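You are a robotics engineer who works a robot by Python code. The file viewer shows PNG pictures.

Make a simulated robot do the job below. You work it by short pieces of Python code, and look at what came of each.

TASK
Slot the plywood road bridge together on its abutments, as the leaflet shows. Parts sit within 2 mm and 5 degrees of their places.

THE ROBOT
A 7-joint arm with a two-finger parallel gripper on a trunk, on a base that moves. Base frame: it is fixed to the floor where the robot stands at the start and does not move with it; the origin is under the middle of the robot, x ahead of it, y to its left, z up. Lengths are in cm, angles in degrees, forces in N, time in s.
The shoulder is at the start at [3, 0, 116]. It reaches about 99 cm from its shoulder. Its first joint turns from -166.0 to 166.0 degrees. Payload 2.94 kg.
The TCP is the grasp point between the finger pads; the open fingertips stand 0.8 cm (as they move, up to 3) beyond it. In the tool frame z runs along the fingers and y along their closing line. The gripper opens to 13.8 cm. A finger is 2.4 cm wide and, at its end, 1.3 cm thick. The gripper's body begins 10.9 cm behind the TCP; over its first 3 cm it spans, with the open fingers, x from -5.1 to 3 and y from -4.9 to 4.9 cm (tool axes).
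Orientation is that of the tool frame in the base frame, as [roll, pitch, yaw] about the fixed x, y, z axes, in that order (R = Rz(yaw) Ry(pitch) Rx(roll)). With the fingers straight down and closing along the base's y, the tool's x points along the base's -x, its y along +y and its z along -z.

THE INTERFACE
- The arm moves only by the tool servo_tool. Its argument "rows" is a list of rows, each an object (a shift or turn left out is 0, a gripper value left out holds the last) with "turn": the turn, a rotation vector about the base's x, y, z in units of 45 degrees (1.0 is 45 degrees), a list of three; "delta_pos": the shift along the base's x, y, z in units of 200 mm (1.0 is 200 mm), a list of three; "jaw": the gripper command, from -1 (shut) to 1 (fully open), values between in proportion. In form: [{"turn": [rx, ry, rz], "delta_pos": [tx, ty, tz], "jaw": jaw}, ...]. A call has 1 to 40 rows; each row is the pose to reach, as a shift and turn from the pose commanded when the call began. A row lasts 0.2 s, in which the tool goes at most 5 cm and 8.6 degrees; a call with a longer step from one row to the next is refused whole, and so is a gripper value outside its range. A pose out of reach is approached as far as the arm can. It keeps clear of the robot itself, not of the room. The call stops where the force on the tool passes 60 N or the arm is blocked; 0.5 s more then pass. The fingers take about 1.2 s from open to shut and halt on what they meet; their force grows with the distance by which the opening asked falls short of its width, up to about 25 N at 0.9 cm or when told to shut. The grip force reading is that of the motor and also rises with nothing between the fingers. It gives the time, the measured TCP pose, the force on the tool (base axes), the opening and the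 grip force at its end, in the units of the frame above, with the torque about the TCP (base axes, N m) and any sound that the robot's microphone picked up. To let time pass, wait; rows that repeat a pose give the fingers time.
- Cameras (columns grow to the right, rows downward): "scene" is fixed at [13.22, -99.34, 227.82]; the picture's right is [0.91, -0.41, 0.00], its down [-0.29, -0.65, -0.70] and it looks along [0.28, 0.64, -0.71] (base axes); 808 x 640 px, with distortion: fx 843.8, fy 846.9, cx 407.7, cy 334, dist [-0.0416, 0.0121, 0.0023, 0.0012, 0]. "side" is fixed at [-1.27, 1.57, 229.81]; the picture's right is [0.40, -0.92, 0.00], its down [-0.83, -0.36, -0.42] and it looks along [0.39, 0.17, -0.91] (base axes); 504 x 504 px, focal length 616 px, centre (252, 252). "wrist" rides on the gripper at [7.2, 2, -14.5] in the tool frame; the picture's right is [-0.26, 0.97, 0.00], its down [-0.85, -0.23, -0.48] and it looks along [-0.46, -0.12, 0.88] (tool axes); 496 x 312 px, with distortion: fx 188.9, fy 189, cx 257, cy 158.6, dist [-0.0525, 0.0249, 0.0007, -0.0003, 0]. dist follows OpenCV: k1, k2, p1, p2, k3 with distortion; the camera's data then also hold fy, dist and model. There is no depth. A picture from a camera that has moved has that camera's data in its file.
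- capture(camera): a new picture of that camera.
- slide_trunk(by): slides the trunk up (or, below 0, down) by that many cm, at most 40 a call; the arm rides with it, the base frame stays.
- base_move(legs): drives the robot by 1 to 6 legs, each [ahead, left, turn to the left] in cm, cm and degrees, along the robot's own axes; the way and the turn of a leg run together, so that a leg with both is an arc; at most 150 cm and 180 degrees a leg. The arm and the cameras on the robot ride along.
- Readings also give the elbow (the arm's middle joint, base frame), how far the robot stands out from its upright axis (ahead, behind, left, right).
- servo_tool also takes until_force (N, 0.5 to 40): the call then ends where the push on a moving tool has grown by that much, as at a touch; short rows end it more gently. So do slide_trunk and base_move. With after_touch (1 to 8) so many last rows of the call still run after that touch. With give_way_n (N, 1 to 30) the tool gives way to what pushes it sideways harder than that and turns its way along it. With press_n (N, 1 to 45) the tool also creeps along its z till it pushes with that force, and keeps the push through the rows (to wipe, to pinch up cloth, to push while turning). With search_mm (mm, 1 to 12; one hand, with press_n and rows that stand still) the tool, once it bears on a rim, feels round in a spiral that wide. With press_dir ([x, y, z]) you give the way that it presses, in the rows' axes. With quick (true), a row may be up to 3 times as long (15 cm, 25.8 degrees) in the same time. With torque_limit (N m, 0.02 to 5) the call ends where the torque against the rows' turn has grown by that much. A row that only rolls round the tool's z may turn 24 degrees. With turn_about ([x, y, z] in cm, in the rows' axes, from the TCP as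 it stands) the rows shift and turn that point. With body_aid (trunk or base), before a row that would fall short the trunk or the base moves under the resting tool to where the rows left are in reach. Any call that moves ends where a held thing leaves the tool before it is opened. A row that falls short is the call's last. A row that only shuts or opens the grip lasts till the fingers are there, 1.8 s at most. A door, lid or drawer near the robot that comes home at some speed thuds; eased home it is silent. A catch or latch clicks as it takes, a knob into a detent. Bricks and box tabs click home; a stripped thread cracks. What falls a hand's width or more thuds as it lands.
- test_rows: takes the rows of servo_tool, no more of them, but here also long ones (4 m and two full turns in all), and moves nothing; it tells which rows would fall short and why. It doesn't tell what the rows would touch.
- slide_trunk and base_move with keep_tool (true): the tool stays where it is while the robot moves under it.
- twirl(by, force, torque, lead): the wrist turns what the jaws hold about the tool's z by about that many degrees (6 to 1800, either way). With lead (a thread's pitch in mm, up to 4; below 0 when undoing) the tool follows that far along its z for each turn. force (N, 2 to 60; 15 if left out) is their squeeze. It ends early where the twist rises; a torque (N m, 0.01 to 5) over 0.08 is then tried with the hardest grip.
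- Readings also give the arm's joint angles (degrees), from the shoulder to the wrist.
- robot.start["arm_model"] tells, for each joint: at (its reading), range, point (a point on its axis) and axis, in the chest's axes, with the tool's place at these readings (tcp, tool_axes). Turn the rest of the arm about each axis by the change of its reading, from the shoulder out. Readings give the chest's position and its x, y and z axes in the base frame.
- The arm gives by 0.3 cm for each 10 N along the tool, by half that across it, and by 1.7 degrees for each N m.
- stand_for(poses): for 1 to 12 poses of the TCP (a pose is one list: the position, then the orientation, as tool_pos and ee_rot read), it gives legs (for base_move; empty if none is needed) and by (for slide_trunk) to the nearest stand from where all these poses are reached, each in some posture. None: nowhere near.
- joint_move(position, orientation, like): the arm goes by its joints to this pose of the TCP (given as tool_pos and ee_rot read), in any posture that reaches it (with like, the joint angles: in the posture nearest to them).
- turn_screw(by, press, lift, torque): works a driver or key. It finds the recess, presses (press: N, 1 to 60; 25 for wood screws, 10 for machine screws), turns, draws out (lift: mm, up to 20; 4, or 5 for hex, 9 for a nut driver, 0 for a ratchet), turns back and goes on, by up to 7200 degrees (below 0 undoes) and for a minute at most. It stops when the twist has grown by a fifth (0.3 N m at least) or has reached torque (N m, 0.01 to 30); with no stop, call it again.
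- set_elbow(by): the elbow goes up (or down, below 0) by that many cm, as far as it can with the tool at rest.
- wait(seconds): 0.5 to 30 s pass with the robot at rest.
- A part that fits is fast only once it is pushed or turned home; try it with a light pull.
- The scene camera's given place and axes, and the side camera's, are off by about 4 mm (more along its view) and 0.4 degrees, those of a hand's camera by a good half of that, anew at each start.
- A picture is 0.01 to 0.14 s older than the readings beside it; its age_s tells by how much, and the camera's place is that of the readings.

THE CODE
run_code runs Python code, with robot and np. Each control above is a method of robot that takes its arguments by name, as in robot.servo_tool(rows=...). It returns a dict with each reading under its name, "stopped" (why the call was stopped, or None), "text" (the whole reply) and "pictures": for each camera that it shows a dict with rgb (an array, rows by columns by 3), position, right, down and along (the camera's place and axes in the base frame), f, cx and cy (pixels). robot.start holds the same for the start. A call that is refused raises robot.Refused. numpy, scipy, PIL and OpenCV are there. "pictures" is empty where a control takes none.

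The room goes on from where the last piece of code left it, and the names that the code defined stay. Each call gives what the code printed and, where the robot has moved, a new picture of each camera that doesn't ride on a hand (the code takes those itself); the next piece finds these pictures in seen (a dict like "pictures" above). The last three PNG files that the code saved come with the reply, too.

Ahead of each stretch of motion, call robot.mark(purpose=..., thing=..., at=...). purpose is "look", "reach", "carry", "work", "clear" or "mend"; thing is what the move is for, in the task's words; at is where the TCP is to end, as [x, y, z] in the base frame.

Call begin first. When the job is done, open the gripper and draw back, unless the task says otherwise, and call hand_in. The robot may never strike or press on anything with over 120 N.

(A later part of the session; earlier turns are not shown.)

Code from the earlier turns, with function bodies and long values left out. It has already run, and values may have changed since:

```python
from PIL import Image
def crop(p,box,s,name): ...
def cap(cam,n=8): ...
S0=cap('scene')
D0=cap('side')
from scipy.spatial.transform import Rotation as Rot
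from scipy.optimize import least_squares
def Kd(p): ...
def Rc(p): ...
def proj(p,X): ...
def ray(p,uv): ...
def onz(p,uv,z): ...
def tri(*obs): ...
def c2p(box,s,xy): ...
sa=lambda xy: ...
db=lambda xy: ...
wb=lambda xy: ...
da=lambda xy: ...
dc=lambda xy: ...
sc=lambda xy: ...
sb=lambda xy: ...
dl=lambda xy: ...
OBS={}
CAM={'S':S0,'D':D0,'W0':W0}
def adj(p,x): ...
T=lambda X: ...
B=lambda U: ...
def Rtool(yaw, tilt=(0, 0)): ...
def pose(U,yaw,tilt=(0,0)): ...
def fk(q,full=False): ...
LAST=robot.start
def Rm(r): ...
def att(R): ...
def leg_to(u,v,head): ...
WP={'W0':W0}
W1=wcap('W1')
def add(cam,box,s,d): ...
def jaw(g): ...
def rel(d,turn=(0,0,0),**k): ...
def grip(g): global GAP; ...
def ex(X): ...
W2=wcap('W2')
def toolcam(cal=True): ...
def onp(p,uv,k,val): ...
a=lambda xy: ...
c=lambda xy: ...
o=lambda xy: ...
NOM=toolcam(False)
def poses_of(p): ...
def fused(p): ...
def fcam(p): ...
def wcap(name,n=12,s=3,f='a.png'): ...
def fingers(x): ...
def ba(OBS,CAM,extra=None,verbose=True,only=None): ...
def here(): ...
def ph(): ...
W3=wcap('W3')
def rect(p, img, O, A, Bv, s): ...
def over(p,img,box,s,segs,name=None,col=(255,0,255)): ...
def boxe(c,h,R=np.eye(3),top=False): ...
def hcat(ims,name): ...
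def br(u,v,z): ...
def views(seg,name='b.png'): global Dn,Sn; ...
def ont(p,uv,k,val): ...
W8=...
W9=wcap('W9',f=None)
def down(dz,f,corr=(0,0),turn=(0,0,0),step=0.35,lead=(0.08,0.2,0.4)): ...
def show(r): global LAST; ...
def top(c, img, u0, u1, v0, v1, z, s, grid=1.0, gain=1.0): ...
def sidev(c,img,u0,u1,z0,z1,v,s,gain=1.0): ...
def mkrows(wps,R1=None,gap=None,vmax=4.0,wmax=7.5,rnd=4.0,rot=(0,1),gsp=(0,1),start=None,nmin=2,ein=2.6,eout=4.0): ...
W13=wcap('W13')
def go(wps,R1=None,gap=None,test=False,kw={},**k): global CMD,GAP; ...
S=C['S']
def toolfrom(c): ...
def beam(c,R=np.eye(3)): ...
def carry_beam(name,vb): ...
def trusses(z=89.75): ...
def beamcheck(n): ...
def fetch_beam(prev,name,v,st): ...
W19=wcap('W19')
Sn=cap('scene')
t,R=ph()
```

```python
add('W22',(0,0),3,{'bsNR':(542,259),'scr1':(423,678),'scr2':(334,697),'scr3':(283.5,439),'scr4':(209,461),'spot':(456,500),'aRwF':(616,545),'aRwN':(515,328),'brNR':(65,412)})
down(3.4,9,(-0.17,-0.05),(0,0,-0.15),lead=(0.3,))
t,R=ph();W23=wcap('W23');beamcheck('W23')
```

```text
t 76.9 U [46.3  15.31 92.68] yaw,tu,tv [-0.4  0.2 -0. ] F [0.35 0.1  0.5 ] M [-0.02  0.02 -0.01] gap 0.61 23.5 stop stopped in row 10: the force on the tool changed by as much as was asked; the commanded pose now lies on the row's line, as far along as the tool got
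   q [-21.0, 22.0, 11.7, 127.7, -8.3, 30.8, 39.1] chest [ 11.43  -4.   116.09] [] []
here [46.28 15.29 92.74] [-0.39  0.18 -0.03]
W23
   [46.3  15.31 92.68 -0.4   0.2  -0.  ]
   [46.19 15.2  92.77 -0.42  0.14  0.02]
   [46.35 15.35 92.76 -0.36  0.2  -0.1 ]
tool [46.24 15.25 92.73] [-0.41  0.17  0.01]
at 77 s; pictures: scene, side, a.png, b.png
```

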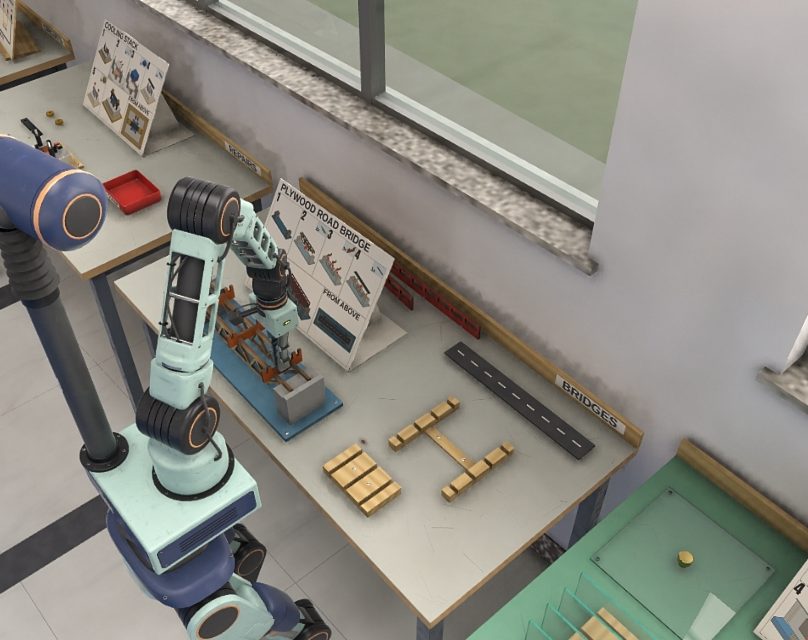

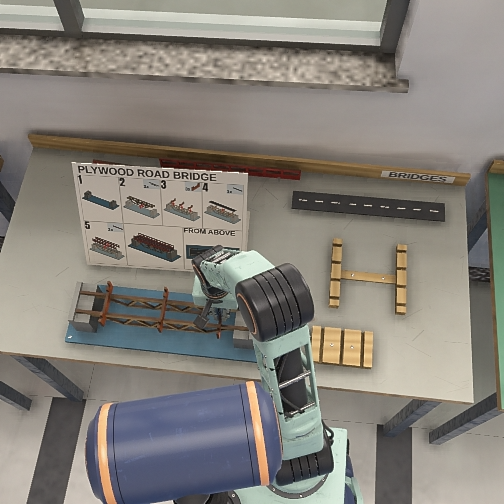

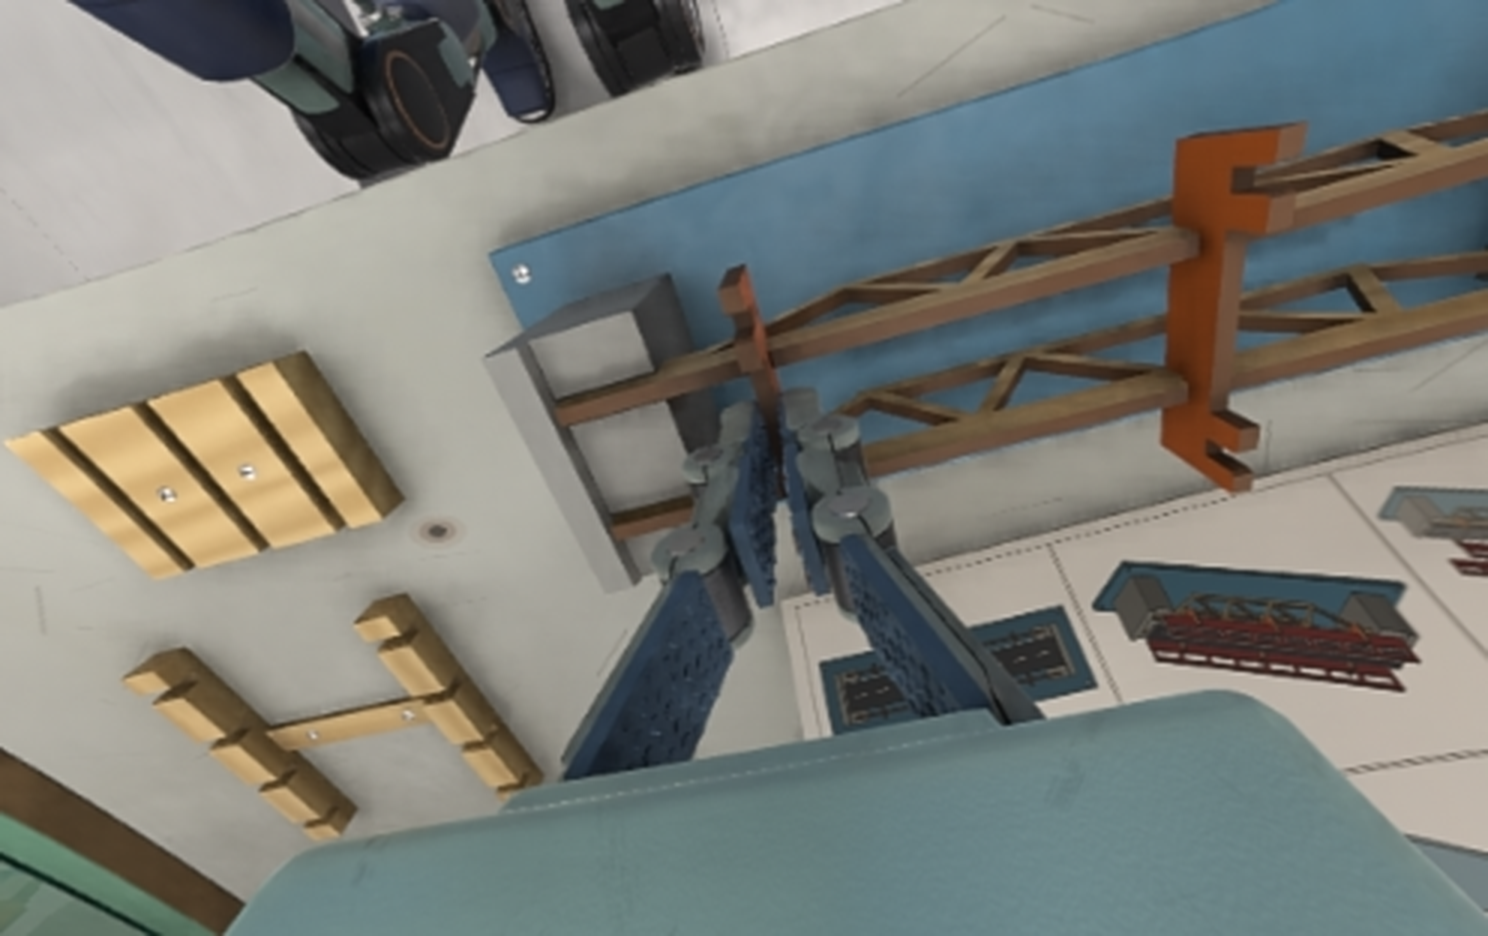

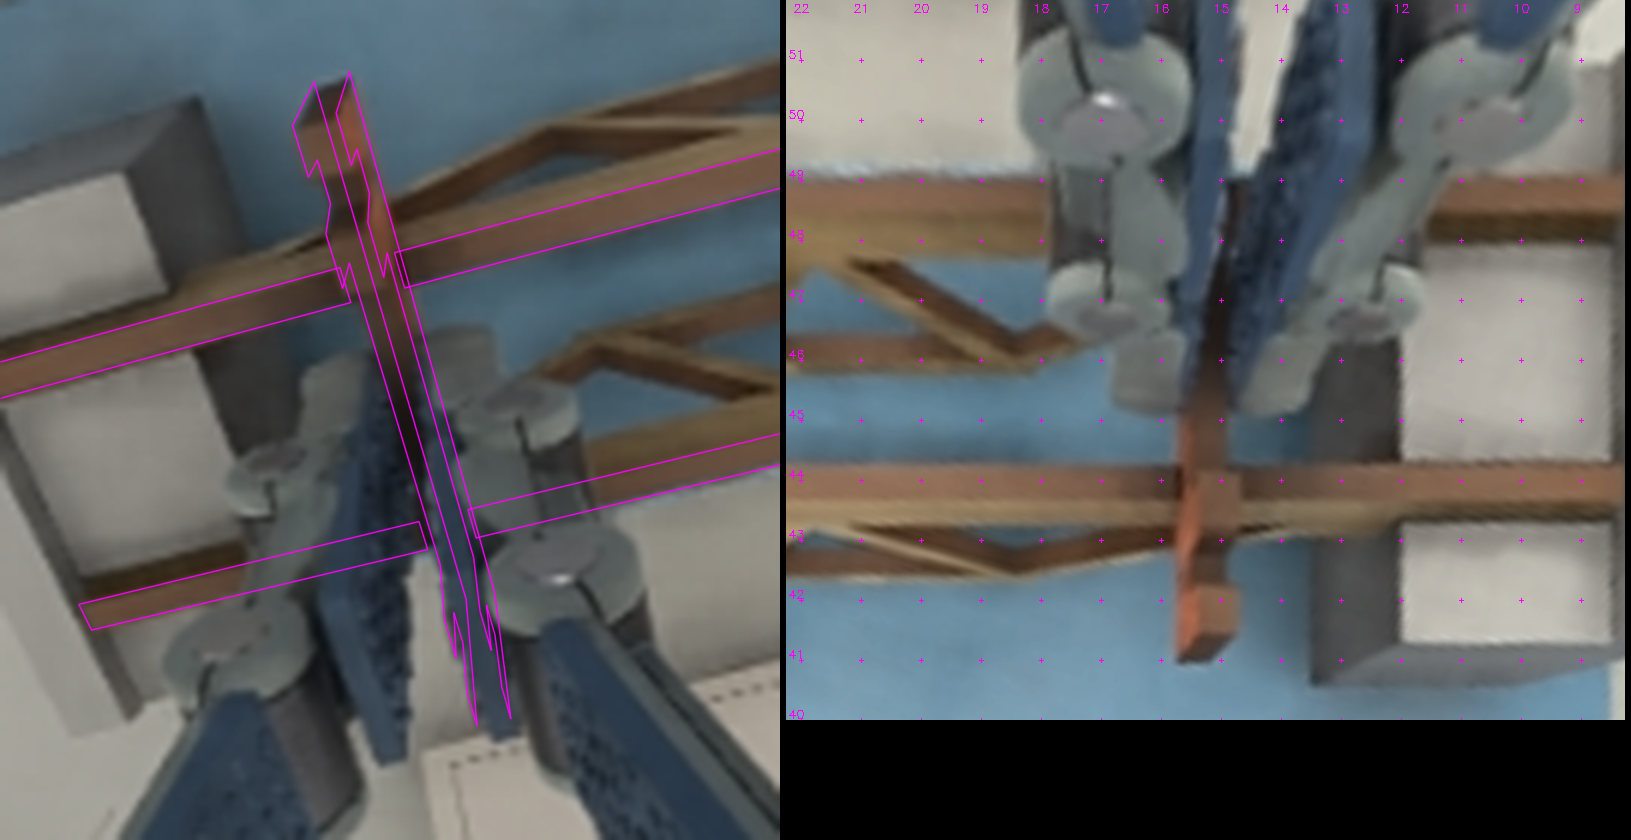

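```python
add('W23',(0,0),3,{'bsNR':(521.5,273.5),'scr1':(409,715),'scr2':(313,735),'scr3':(248,471),'scr4':(167.5,494.5),'spot':(437,531),'aRwF':(607,595),'aRwN':(485,358),'brNR':(4,443)})
xc,C,X=ba(OBS,CAM,ex,only=['zz']);D=C['D'];S=C['S'];TC=adj(NOM,xc[12:18])
for k in X: print(k,T(X[k]),end='; ')
print()
for g,l,r_ in [(13.8,(343,682),(1276,469)),(3.61,(620,549),(923,481)),(1.89,(651,546),(882,491)),(0.6,(685,542),(847,502))]:
    print(g,onp(TC,c2p((0,0),3,l),0,1.5),onp(TC,c2p((0,0),3,r_),0,1.5))
Dn=cap('side');Sn=cap('scene')
Image.fromarray(np.vstack([top(c_,i['rgb'],81,90,-43,3,80.6,33,gain=1.4) for c_,i in [(D,Dn),(S,Sn),(C['W2'],W2),(C['W9'],W9)]])).save('a.png')
```

```text
[[ 0.05 -0.26  0.33 -0.23 -0.08  0.32]
 [ 0.01 -0.24 -0.36  0.23  0.22 -0.13]
 [-0.19 -0.07 -0.16  0.04 -0.07 -0.07]
 [ 0.08  0.03  0.03 -0.02  0.   -0.03]
 [ 0.02  0.   -0.12  0.07 -0.03  0.02]
 [-0.    0.01  0.06 -0.01 -0.02 -0.05]
 [-0.06 -0.   -0.04  0.03  0.05  0.03]
 [ 0.03 -0.02 -0.01 -0.01 -0.03 -0.02]
 [-0.07 -0.   -0.04 -0.03 -0.05  0.02]
 [ 0.02 -0.    0.04  0.02  0.    0.03]
 [ 0.   -0.01  0.04 -0.02  0.02 -0.03]
 [ 0.05  0.01 -0.02  0.02  0.   -0.03]
 [-0.02  0.01  0.02  0.02  0.    0.  ]
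 [-0.01 -0.04 -0.   -0.03  0.03  0.01]
 [ 0.01  0.01 -0.   -0.   -0.    0.04]
 [ 0.   -0.03 -0.01 -0.02 -0.    0.  ]]
sd [0.03 0.03 0.08 0.06 0.04 0.04] fing [ 0.72  0.53  0.65 -0.49 -0.02  0.36]
deckFL [87.8   0.79 81.19]; deckNL [82.32  0.76 81.06]; deckFR [ 88.25 -41.12  81.2 ]; deckNR [ 82.86 -41.15  81.05]; scr1 [ 64.34 -16.84  80.55]; scr2 [ 64.32 -24.85  80.58]; scr3 [ 44.38 -12.3   82.14]; scr4 [ 44.37 -17.3   82.15]; tFL [71.99  0.19 87.59]; tNL [67.04  0.19 87.55]; tFR [ 72.   -41.82  87.6 ]; tNR [ 66.96 -41.81  87.58]; tFmid [ 71.93 -20.81  87.4 ]; tNmid [ 66.9  -20.83  87.61]; bsFR [53.24  5.45 81.03]; bsNR [39.63  5.38 81.11]; lfTR [ 76.36  11.95 106.54]; lfTL [ 75.08  54.12 106.43]; lfBL [60.   53.45 80.51]; lfBR [61.38 11.41 80.32]; rFtopR [92.74 -0.7  84.33]; lfback [80.53 12.13 80.31]; rNbotR [86.91 17.69 80.01]; brNR [ 39.89 -22.29  82.11]; brNL [39.87 -7.31 82.11]; brFR [ 48.86 -22.3   82.13]; brFL [48.85 -7.24 82.1 ]; spot [51.35 -6.71 79.96]; aRwF [51.38  6.74 89.69]; aR2 [44.57 11.77 89.1 ]; aR3 [48.17 11.73 89.19]; aR4 [49.29 11.72 89.19]; aR1 [43.42 11.73 89.14]; bFR [54.29  4.31 80.97]; aRwN [41.41  6.78 89.59]; aRiN [41.38 11.79 89.07]; bNR [38.5   4.3  80.84]; aLiF [51.39 46.67 89.1 ]; aL4 [49.31 46.6  89.18]; aL3 [48.27 46.62 89.2 ]; aLwF [51.45 51.75 89.71]; bsNL [39.7  53.09 81.06]; aLiN [41.43 46.66 89.02]; bNL [38.56 54.15 81.08]; 
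13.8 [ 1.5  -8.1  -7.33] [ 1.5   8.34 -7.02]
3.61 [ 1.5  -3.09 -4.9 ] [ 1.5   3.26 -4.98]
1.89 [ 1.5  -2.36 -5.06] [ 1.5   2.45 -5.  ]
0.6 [ 1.5 -1.6 -5.2] [ 1.5   1.74 -5.1 ]
at 77 s; pictures: a.png
```

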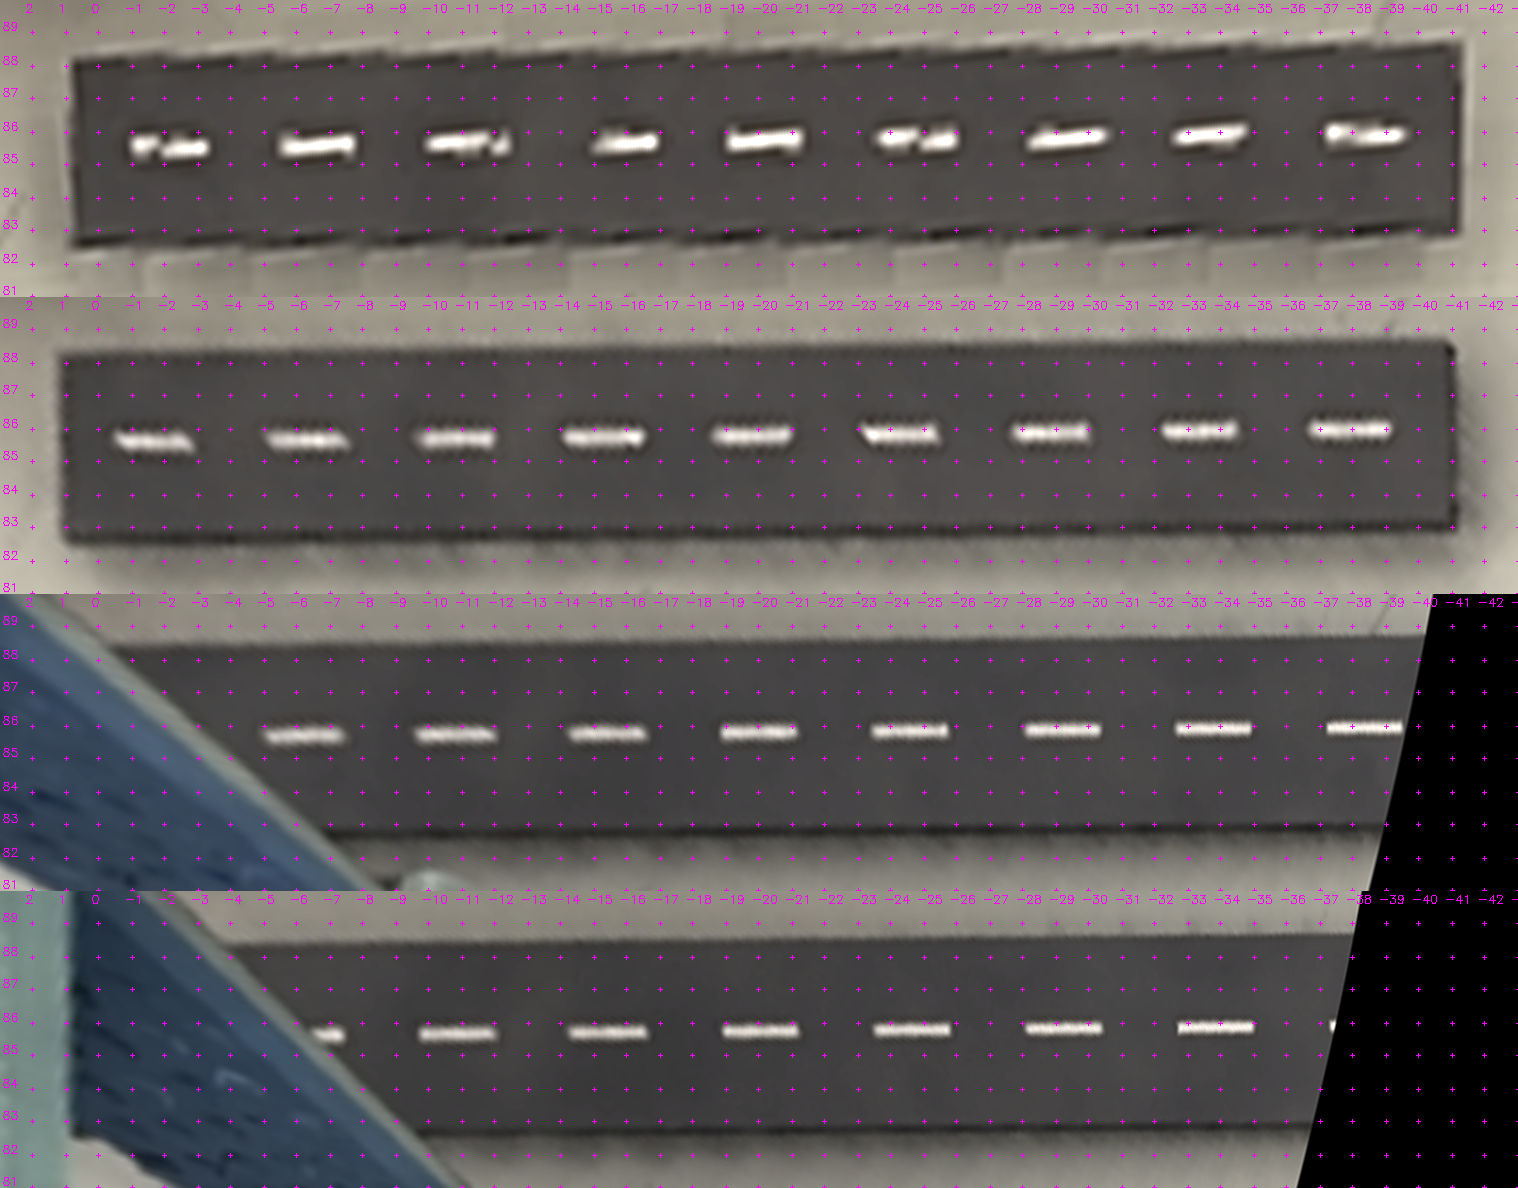

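```python
def blob(p,c,U,r=(0.7,1.8),R=np.eye(3),s=20):
    # centroid of a bright dash near table point U, returned as a pixel
    U=np.array(U,float);A=R@[0,2*r[1],0];Bv=R@[2*r[0],0,0];O=U-A/2-Bv/2
    im=rect(c,p['rgb'],O,A,Bv,s).astype(float).mean(2)
    if im.min()==0 and (im==0).mean()>.02: return None
    bg=np.median(im);w=np.clip(im-bg-.25*(im.max()-bg),0,None)
    j,i=np.mgrid[:im.shape[0],:im.shape[1]]
    Q=O+A*((w*i).sum()/w.sum()+.5)/im.shape[1]+Bv*((w*j).sum()/w.sum()+.5)/im.shape[0]
    return proj(c,B(Q))[0]
for k in range(-3,3):
    U=[85.75-k*.04,-20.05+4.56*k,80.6]
    ob=[(c_,blob(p,c_,U)) for c_,p in [(D,Dn),(S,Sn),(C['W2'],W2),(C['W3'],W3),(C['W8'],W8),(C['W1'],W1)]]
    P_,e=tri(*[o_ for o_ in ob if o_[1] is not None]);print(k,T(P_),np.array(e).ravel())
def cr(p,box,s,g=1.0): return np.clip(np.array(Image.fromarray(p['rgb']).crop(box).resize(((box[2]-box[0])*s,(box[3]-box[1])*s),Image.LANCZOS))*g,0,255).astype(np.uint8)
Image.fromarray(np.vstack([cr(W13,(0,195,190,270),8,1.8),cr(W1,(190,185,380,250),8,1.8)])).save('a.png')
hcat([cr(S0,(340,250,390,315),12,1.2),cr(D0,(200,180,248,230),14,1.2)],'b.png')
hcat([cr(W19,(50,270,110,312),12,1.8),cr(S0,(555,425,605,470),14,1.5)],'c.png')
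```

```text
-3 [ 85.47 -33.64  81.22] [ 0.5  0.3 -0.   0.1 -0.2  0.2 -1.1  0.3  0.1  0.8  0.1 -0.2]
-2 [ 85.35 -29.18  81.32] [-0.3  0.1 -0.   0.1 -0.2  0.1 -1.1  0.2  0.   0.2 -0.3 -0.2]
-1 [ 85.33 -24.67  81.3 ] [-0.   0.2  0.2  0.2 -0.1  0.2 -0.6  0.6  0.2  0.5 -0.2 -0.2]
0 [ 85.37 -20.18  81.19] [ 0.3  0.1  0.1  0.2 -0.1 -0.  -0.3  0.5  0.   0.2  0.2 -0.2]
1 [ 85.1  -15.83  81.49] [-0.8  0.1 -0.1  0.  -0.1 -0.  -0.6  0.5  0.2 -0.1 -0.8  0.1]
2 [ 85.39 -11.11  81.05] [ 0.3  0.1 -0.2 -0.2 -0.1 -0.1 -0.1  0.2 -0.4 -0.1  0.3 -0.3]
at 77 s; pictures: a.png, b.png, c.png
```

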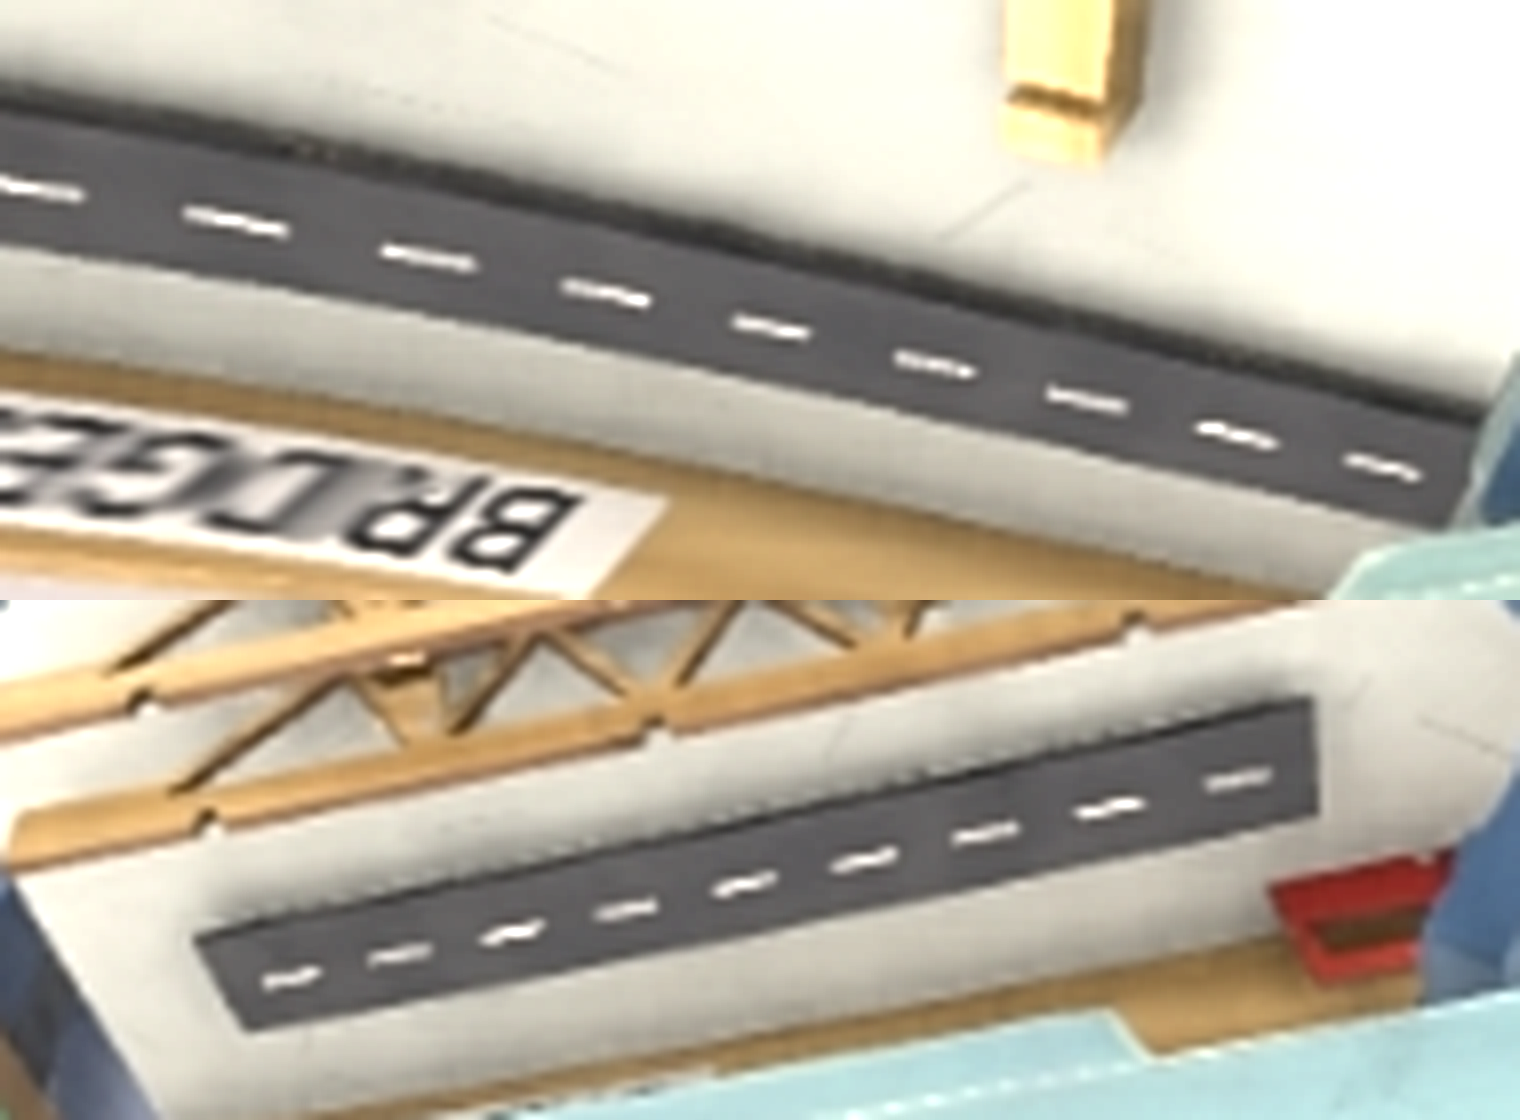

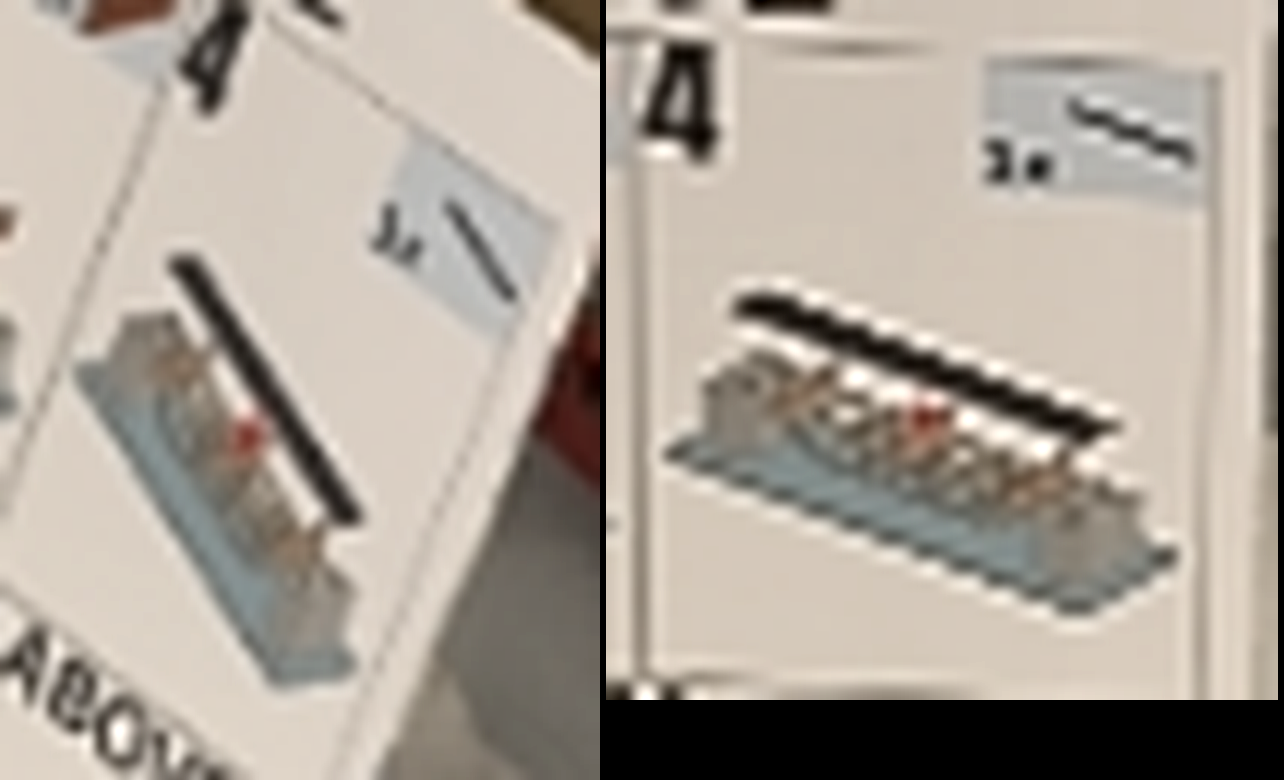

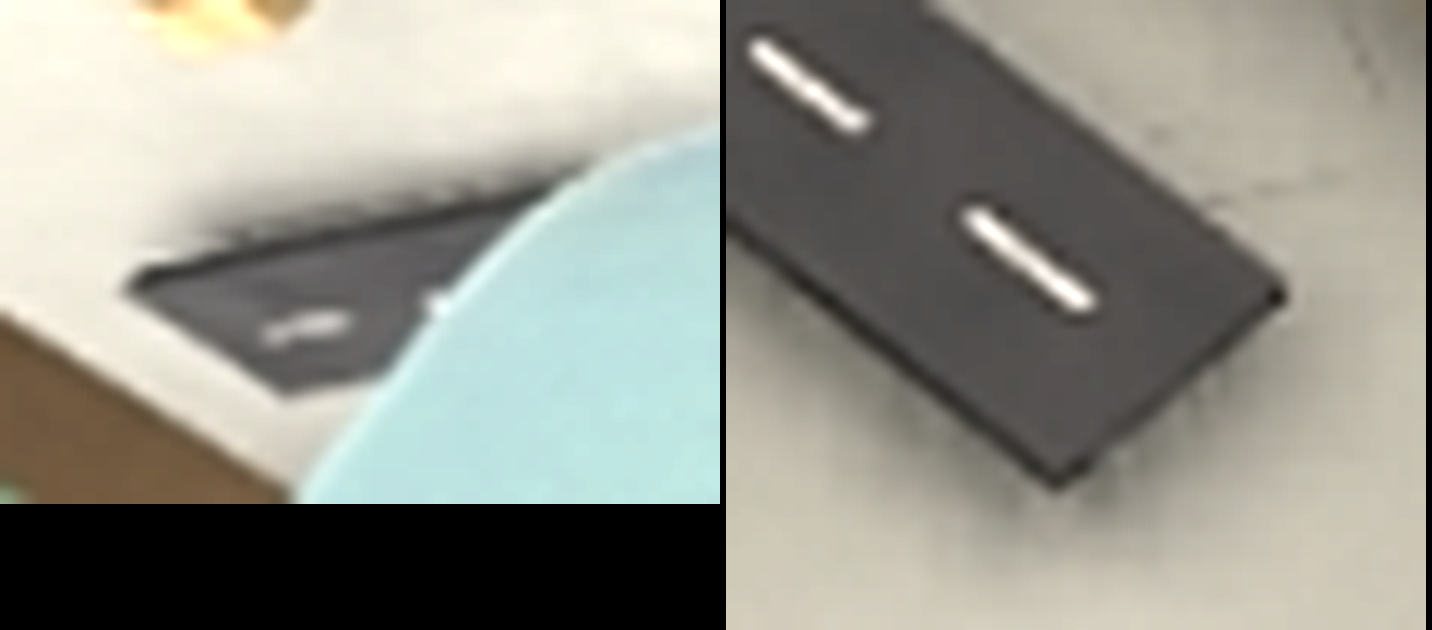

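```python
robot.mark(purpose='clear',thing='third cross beam',at=B([46.3,15.3,98]).tolist())
grip(1.9)
robot.mark(purpose='reach',thing='deck',at=B([85.28,-17.9,83.35]).tolist())
st=(np.array([46.28,15.28,92.7]),Rtool(-0.3))
go([[46.28,15.28,100],[72,-20.5,93],[76.7,-26.9,89]],Rtool(90.3),7.4,start=st,rnd=5,rot=(.08,.98),gsp=(.1,.8))
show(robot.base_move(legs=[leg_to(20,5,0)]))
W24=wcap('W24')
DR=Rot.from_rotvec([0,0,np.radians(.6)]).as_matrix()
def deck(c,R):
    c=np.array(c,float);o=boxe(c-[0,0,.2],[2.7,21,.2],R,top=True)
    for k in range(-4,5): o+=boxe(c+R@[0,4.5*k,-.2],[.3,1.12,.2],R,top=True)
    return o
over(C['W24'],W24['rgb'],(150,0,350,250),5,deck([85.3,-20.18,81.2],DR),'b.png');
```

```text
t 77.4 U [46.29 15.31 92.68] yaw,tu,tv [-0.4  0.2 -0. ] F [-0.07  0.13  0.3 ] M [-0.   -0.01 -0.02] gap 1.86 0.2 stop None
   q [-20.9, 22.0, 11.7, 127.7, -8.3, 30.8, 39.1] chest [ 11.43  -4.   116.09] [('mean force', [0.29, 0.26, -0.31])] []
t 81.5 U [ 76.52 -27.05  89.13] yaw,tu,tv [90.   0.2  0. ] F [ 0.13 -0.25  0.2 ] M [ 0.   -0.02  0.02] gap 7.36 0.0 stop None
   q [29.2, 64.7, 20.7, 54.1, -20.6, 64.2, -101.0] chest [ 11.42  -4.   116.09] [] []
t 83.1 U [ 85.45 -17.86  88.92] yaw,tu,tv [90.2  0.2 -0.1] F [-0.18 -0.26  0.4 ] M [-0.01  0.03 -0.02] gap 7.36 0.1 stop None
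   q [29.2, 64.7, 20.7, 54.1, -20.6, 64.1, -100.9] chest [ 20.02   4.93 116.02] [] []
W24
   [ 85.45 -17.86  88.92  90.2    0.2   -0.1 ]
   [ 85.43 -17.87  89.11  90.16   0.07  -0.05]
   [ 85.41 -17.84  88.99  90.12   0.12  -0.19]
at 83 s; pictures: scene, side, a.png, b.png
```

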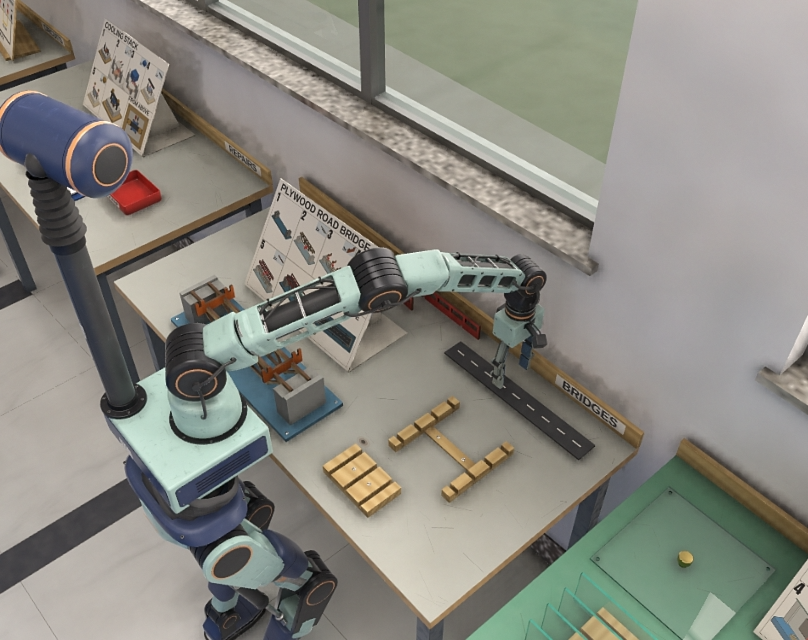

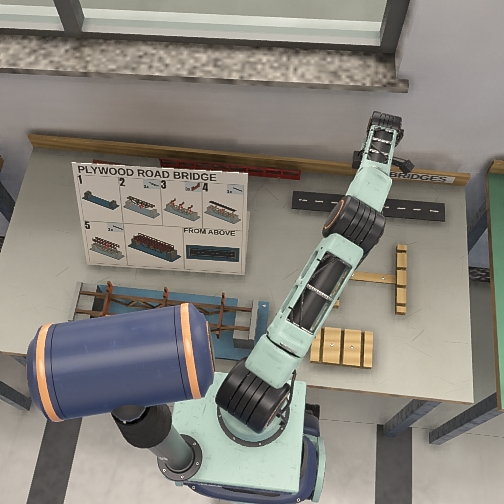

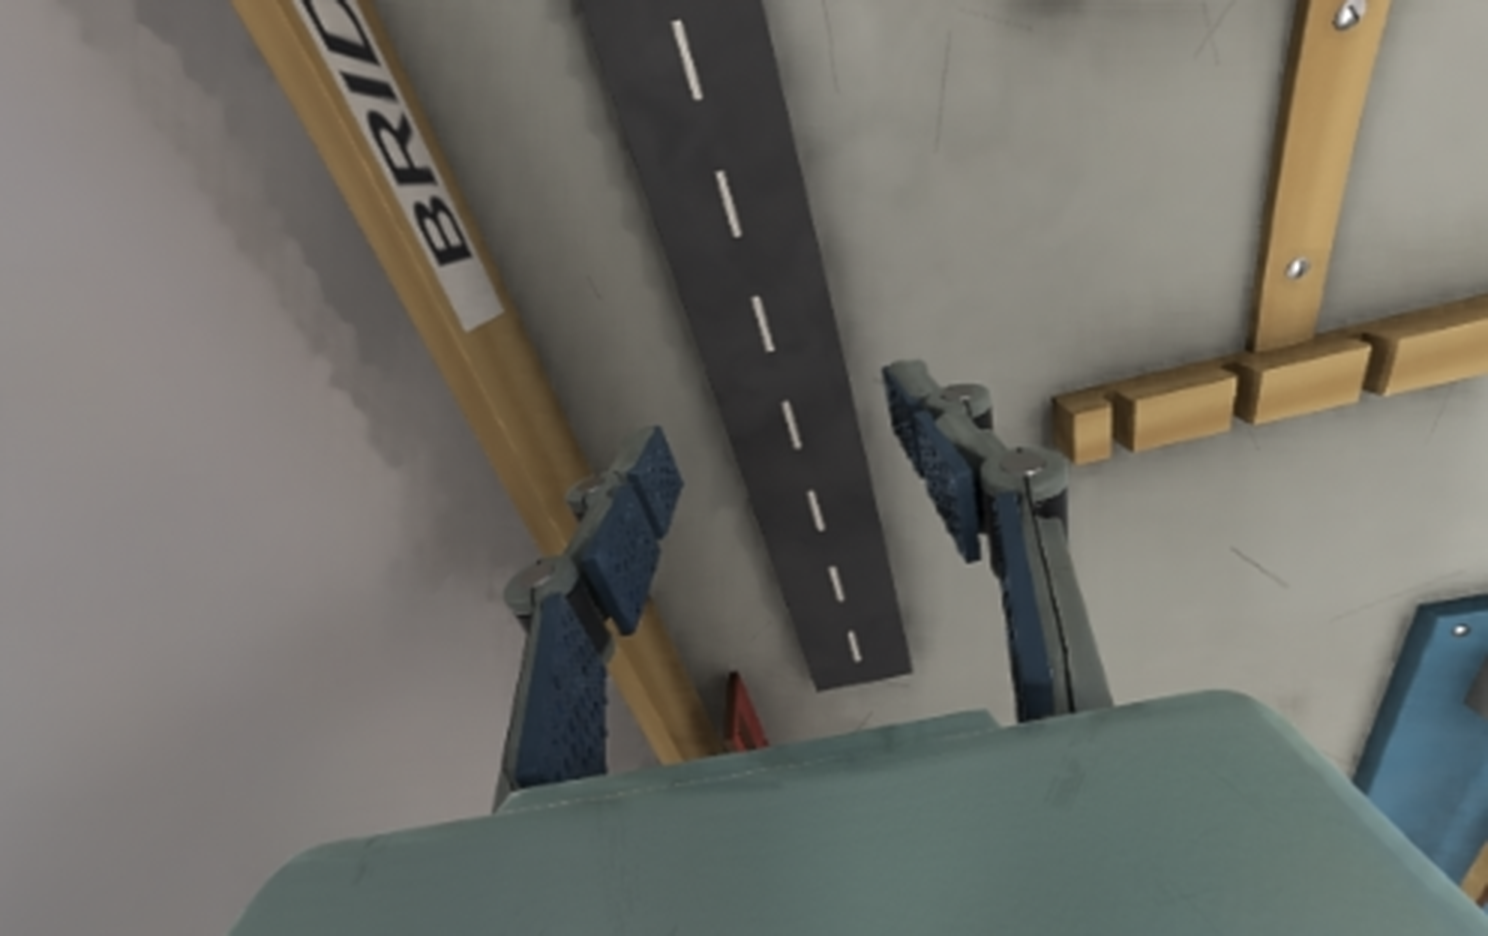

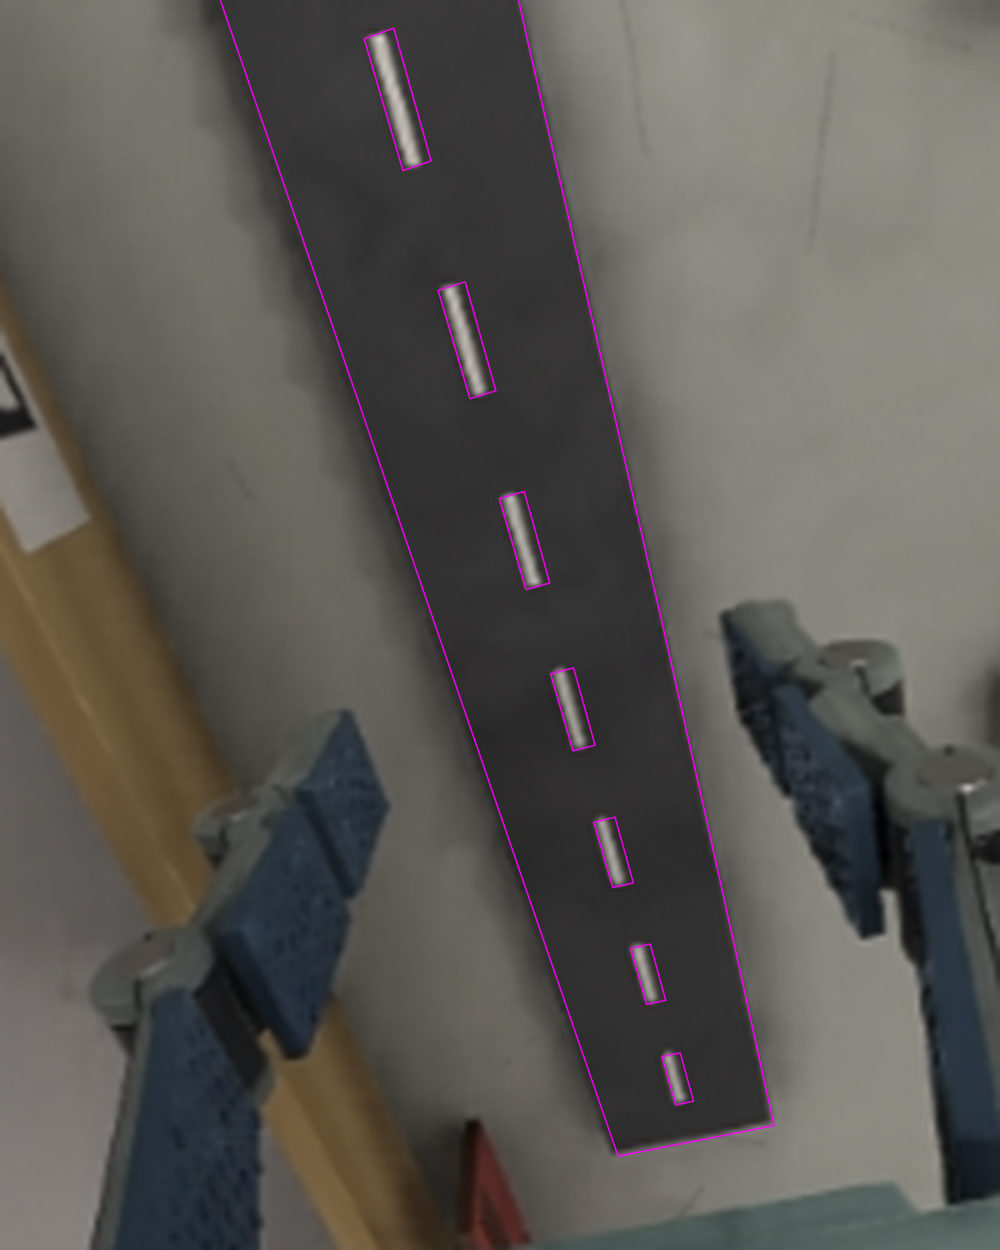

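```python
add('W24',(0,0),3,{'scr1':(1297,267),'scr2':(1349,14),'bsFR':(1461,630),'deckFL':(818,691),'deckNL':(912,674)})
rel([-0.18,-0.02,-5.67],(-0.05,0.05,0.35),vmax=2.0,gap=6.8)
t,R=ph()
assert 83.1<t[2]<83.55
grip(0);G=ph()
W25=wcap('W25')
def fitdeck(n,c0,R0):
    # pose of the deck from its dashes
    c=C[n];pts=[];uv=[]
    for k in KS:
        b=blob(WP[n],c,c0+R0@[0,4.5*k,0],R=R0)
        if b is not None: pts.append([0,4.5*k,0]);uv.append(b)
    pts=np.array(pts);uv=np.array(uv)
    f=lambda x:(proj(c,B(c0+x[:3]+pts@(Rot.from_rotvec(np.radians([x[3],0,x[4]])).as_matrix()@R0).T))-uv).ravel()
    s=least_squares(lambda x:np.r_[f(x)/.15,x[2]/.1,x[3]/.3],np.zeros(5));print('deck',c0+s.x[:3],'d',s.x,'res',f(s.x));return s.x
KS=[-1,0,1,2];fitdeck('W25',np.array([85.3,-20.18,81.2]),DR)
over(C['W25'],W25['rgb'],(150,0,350,250),5,deck([85.3,-20.18,81.2],DR),'b.png');
```

```text
t 84.7 U [ 85.37 -17.73  83.33] yaw,tu,tv [90.7  0.2  0.1] F [-0.05 -0.82 -0.5 ] M [ 0.02 -0.02 -0.01] gap 6.74 0.1 stop None
   q [28.7, 69.9, 19.8, 53.4, -21.4, 59.8, -101.3] chest [ 20.04   4.96 116.02] [] []
here [ 85.33 -17.73  83.32] [90.75  0.2   0.03]
t 85.8 U [ 85.38 -17.74  83.35] yaw,tu,tv [90.7  0.2  0. ] F [-0.73  0.33 -0.5 ] M [ 0.03 -0.03  0.04] gap 5.61 24.7 stop None
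   q [28.8, 69.8, 19.8, 53.6, -21.4, 59.6, -101.2] chest [ 20.05   4.96 116.02] [('mean force', [-0.1, -0.18, -0.09])] []
here [ 85.33 -17.76  83.36] [90.71  0.19 -0.01]
W25
   [ 85.38 -17.74  83.35  90.7    0.2    0.  ]
   [ 85.34 -17.78  83.44  90.74   0.2    0.04]
   [ 85.26 -17.77  83.28  90.67   0.18  -0.07]
deck [ 85.36 -20.13  81.2 ] d [ 0.06  0.05 -0.    0.27 -0.06] res [-0.06 -0.16  0.14  0.47 -0.12 -0.41  0.03  0.1 ]
at 86 s; pictures: scene, side, a.png, b.png
```

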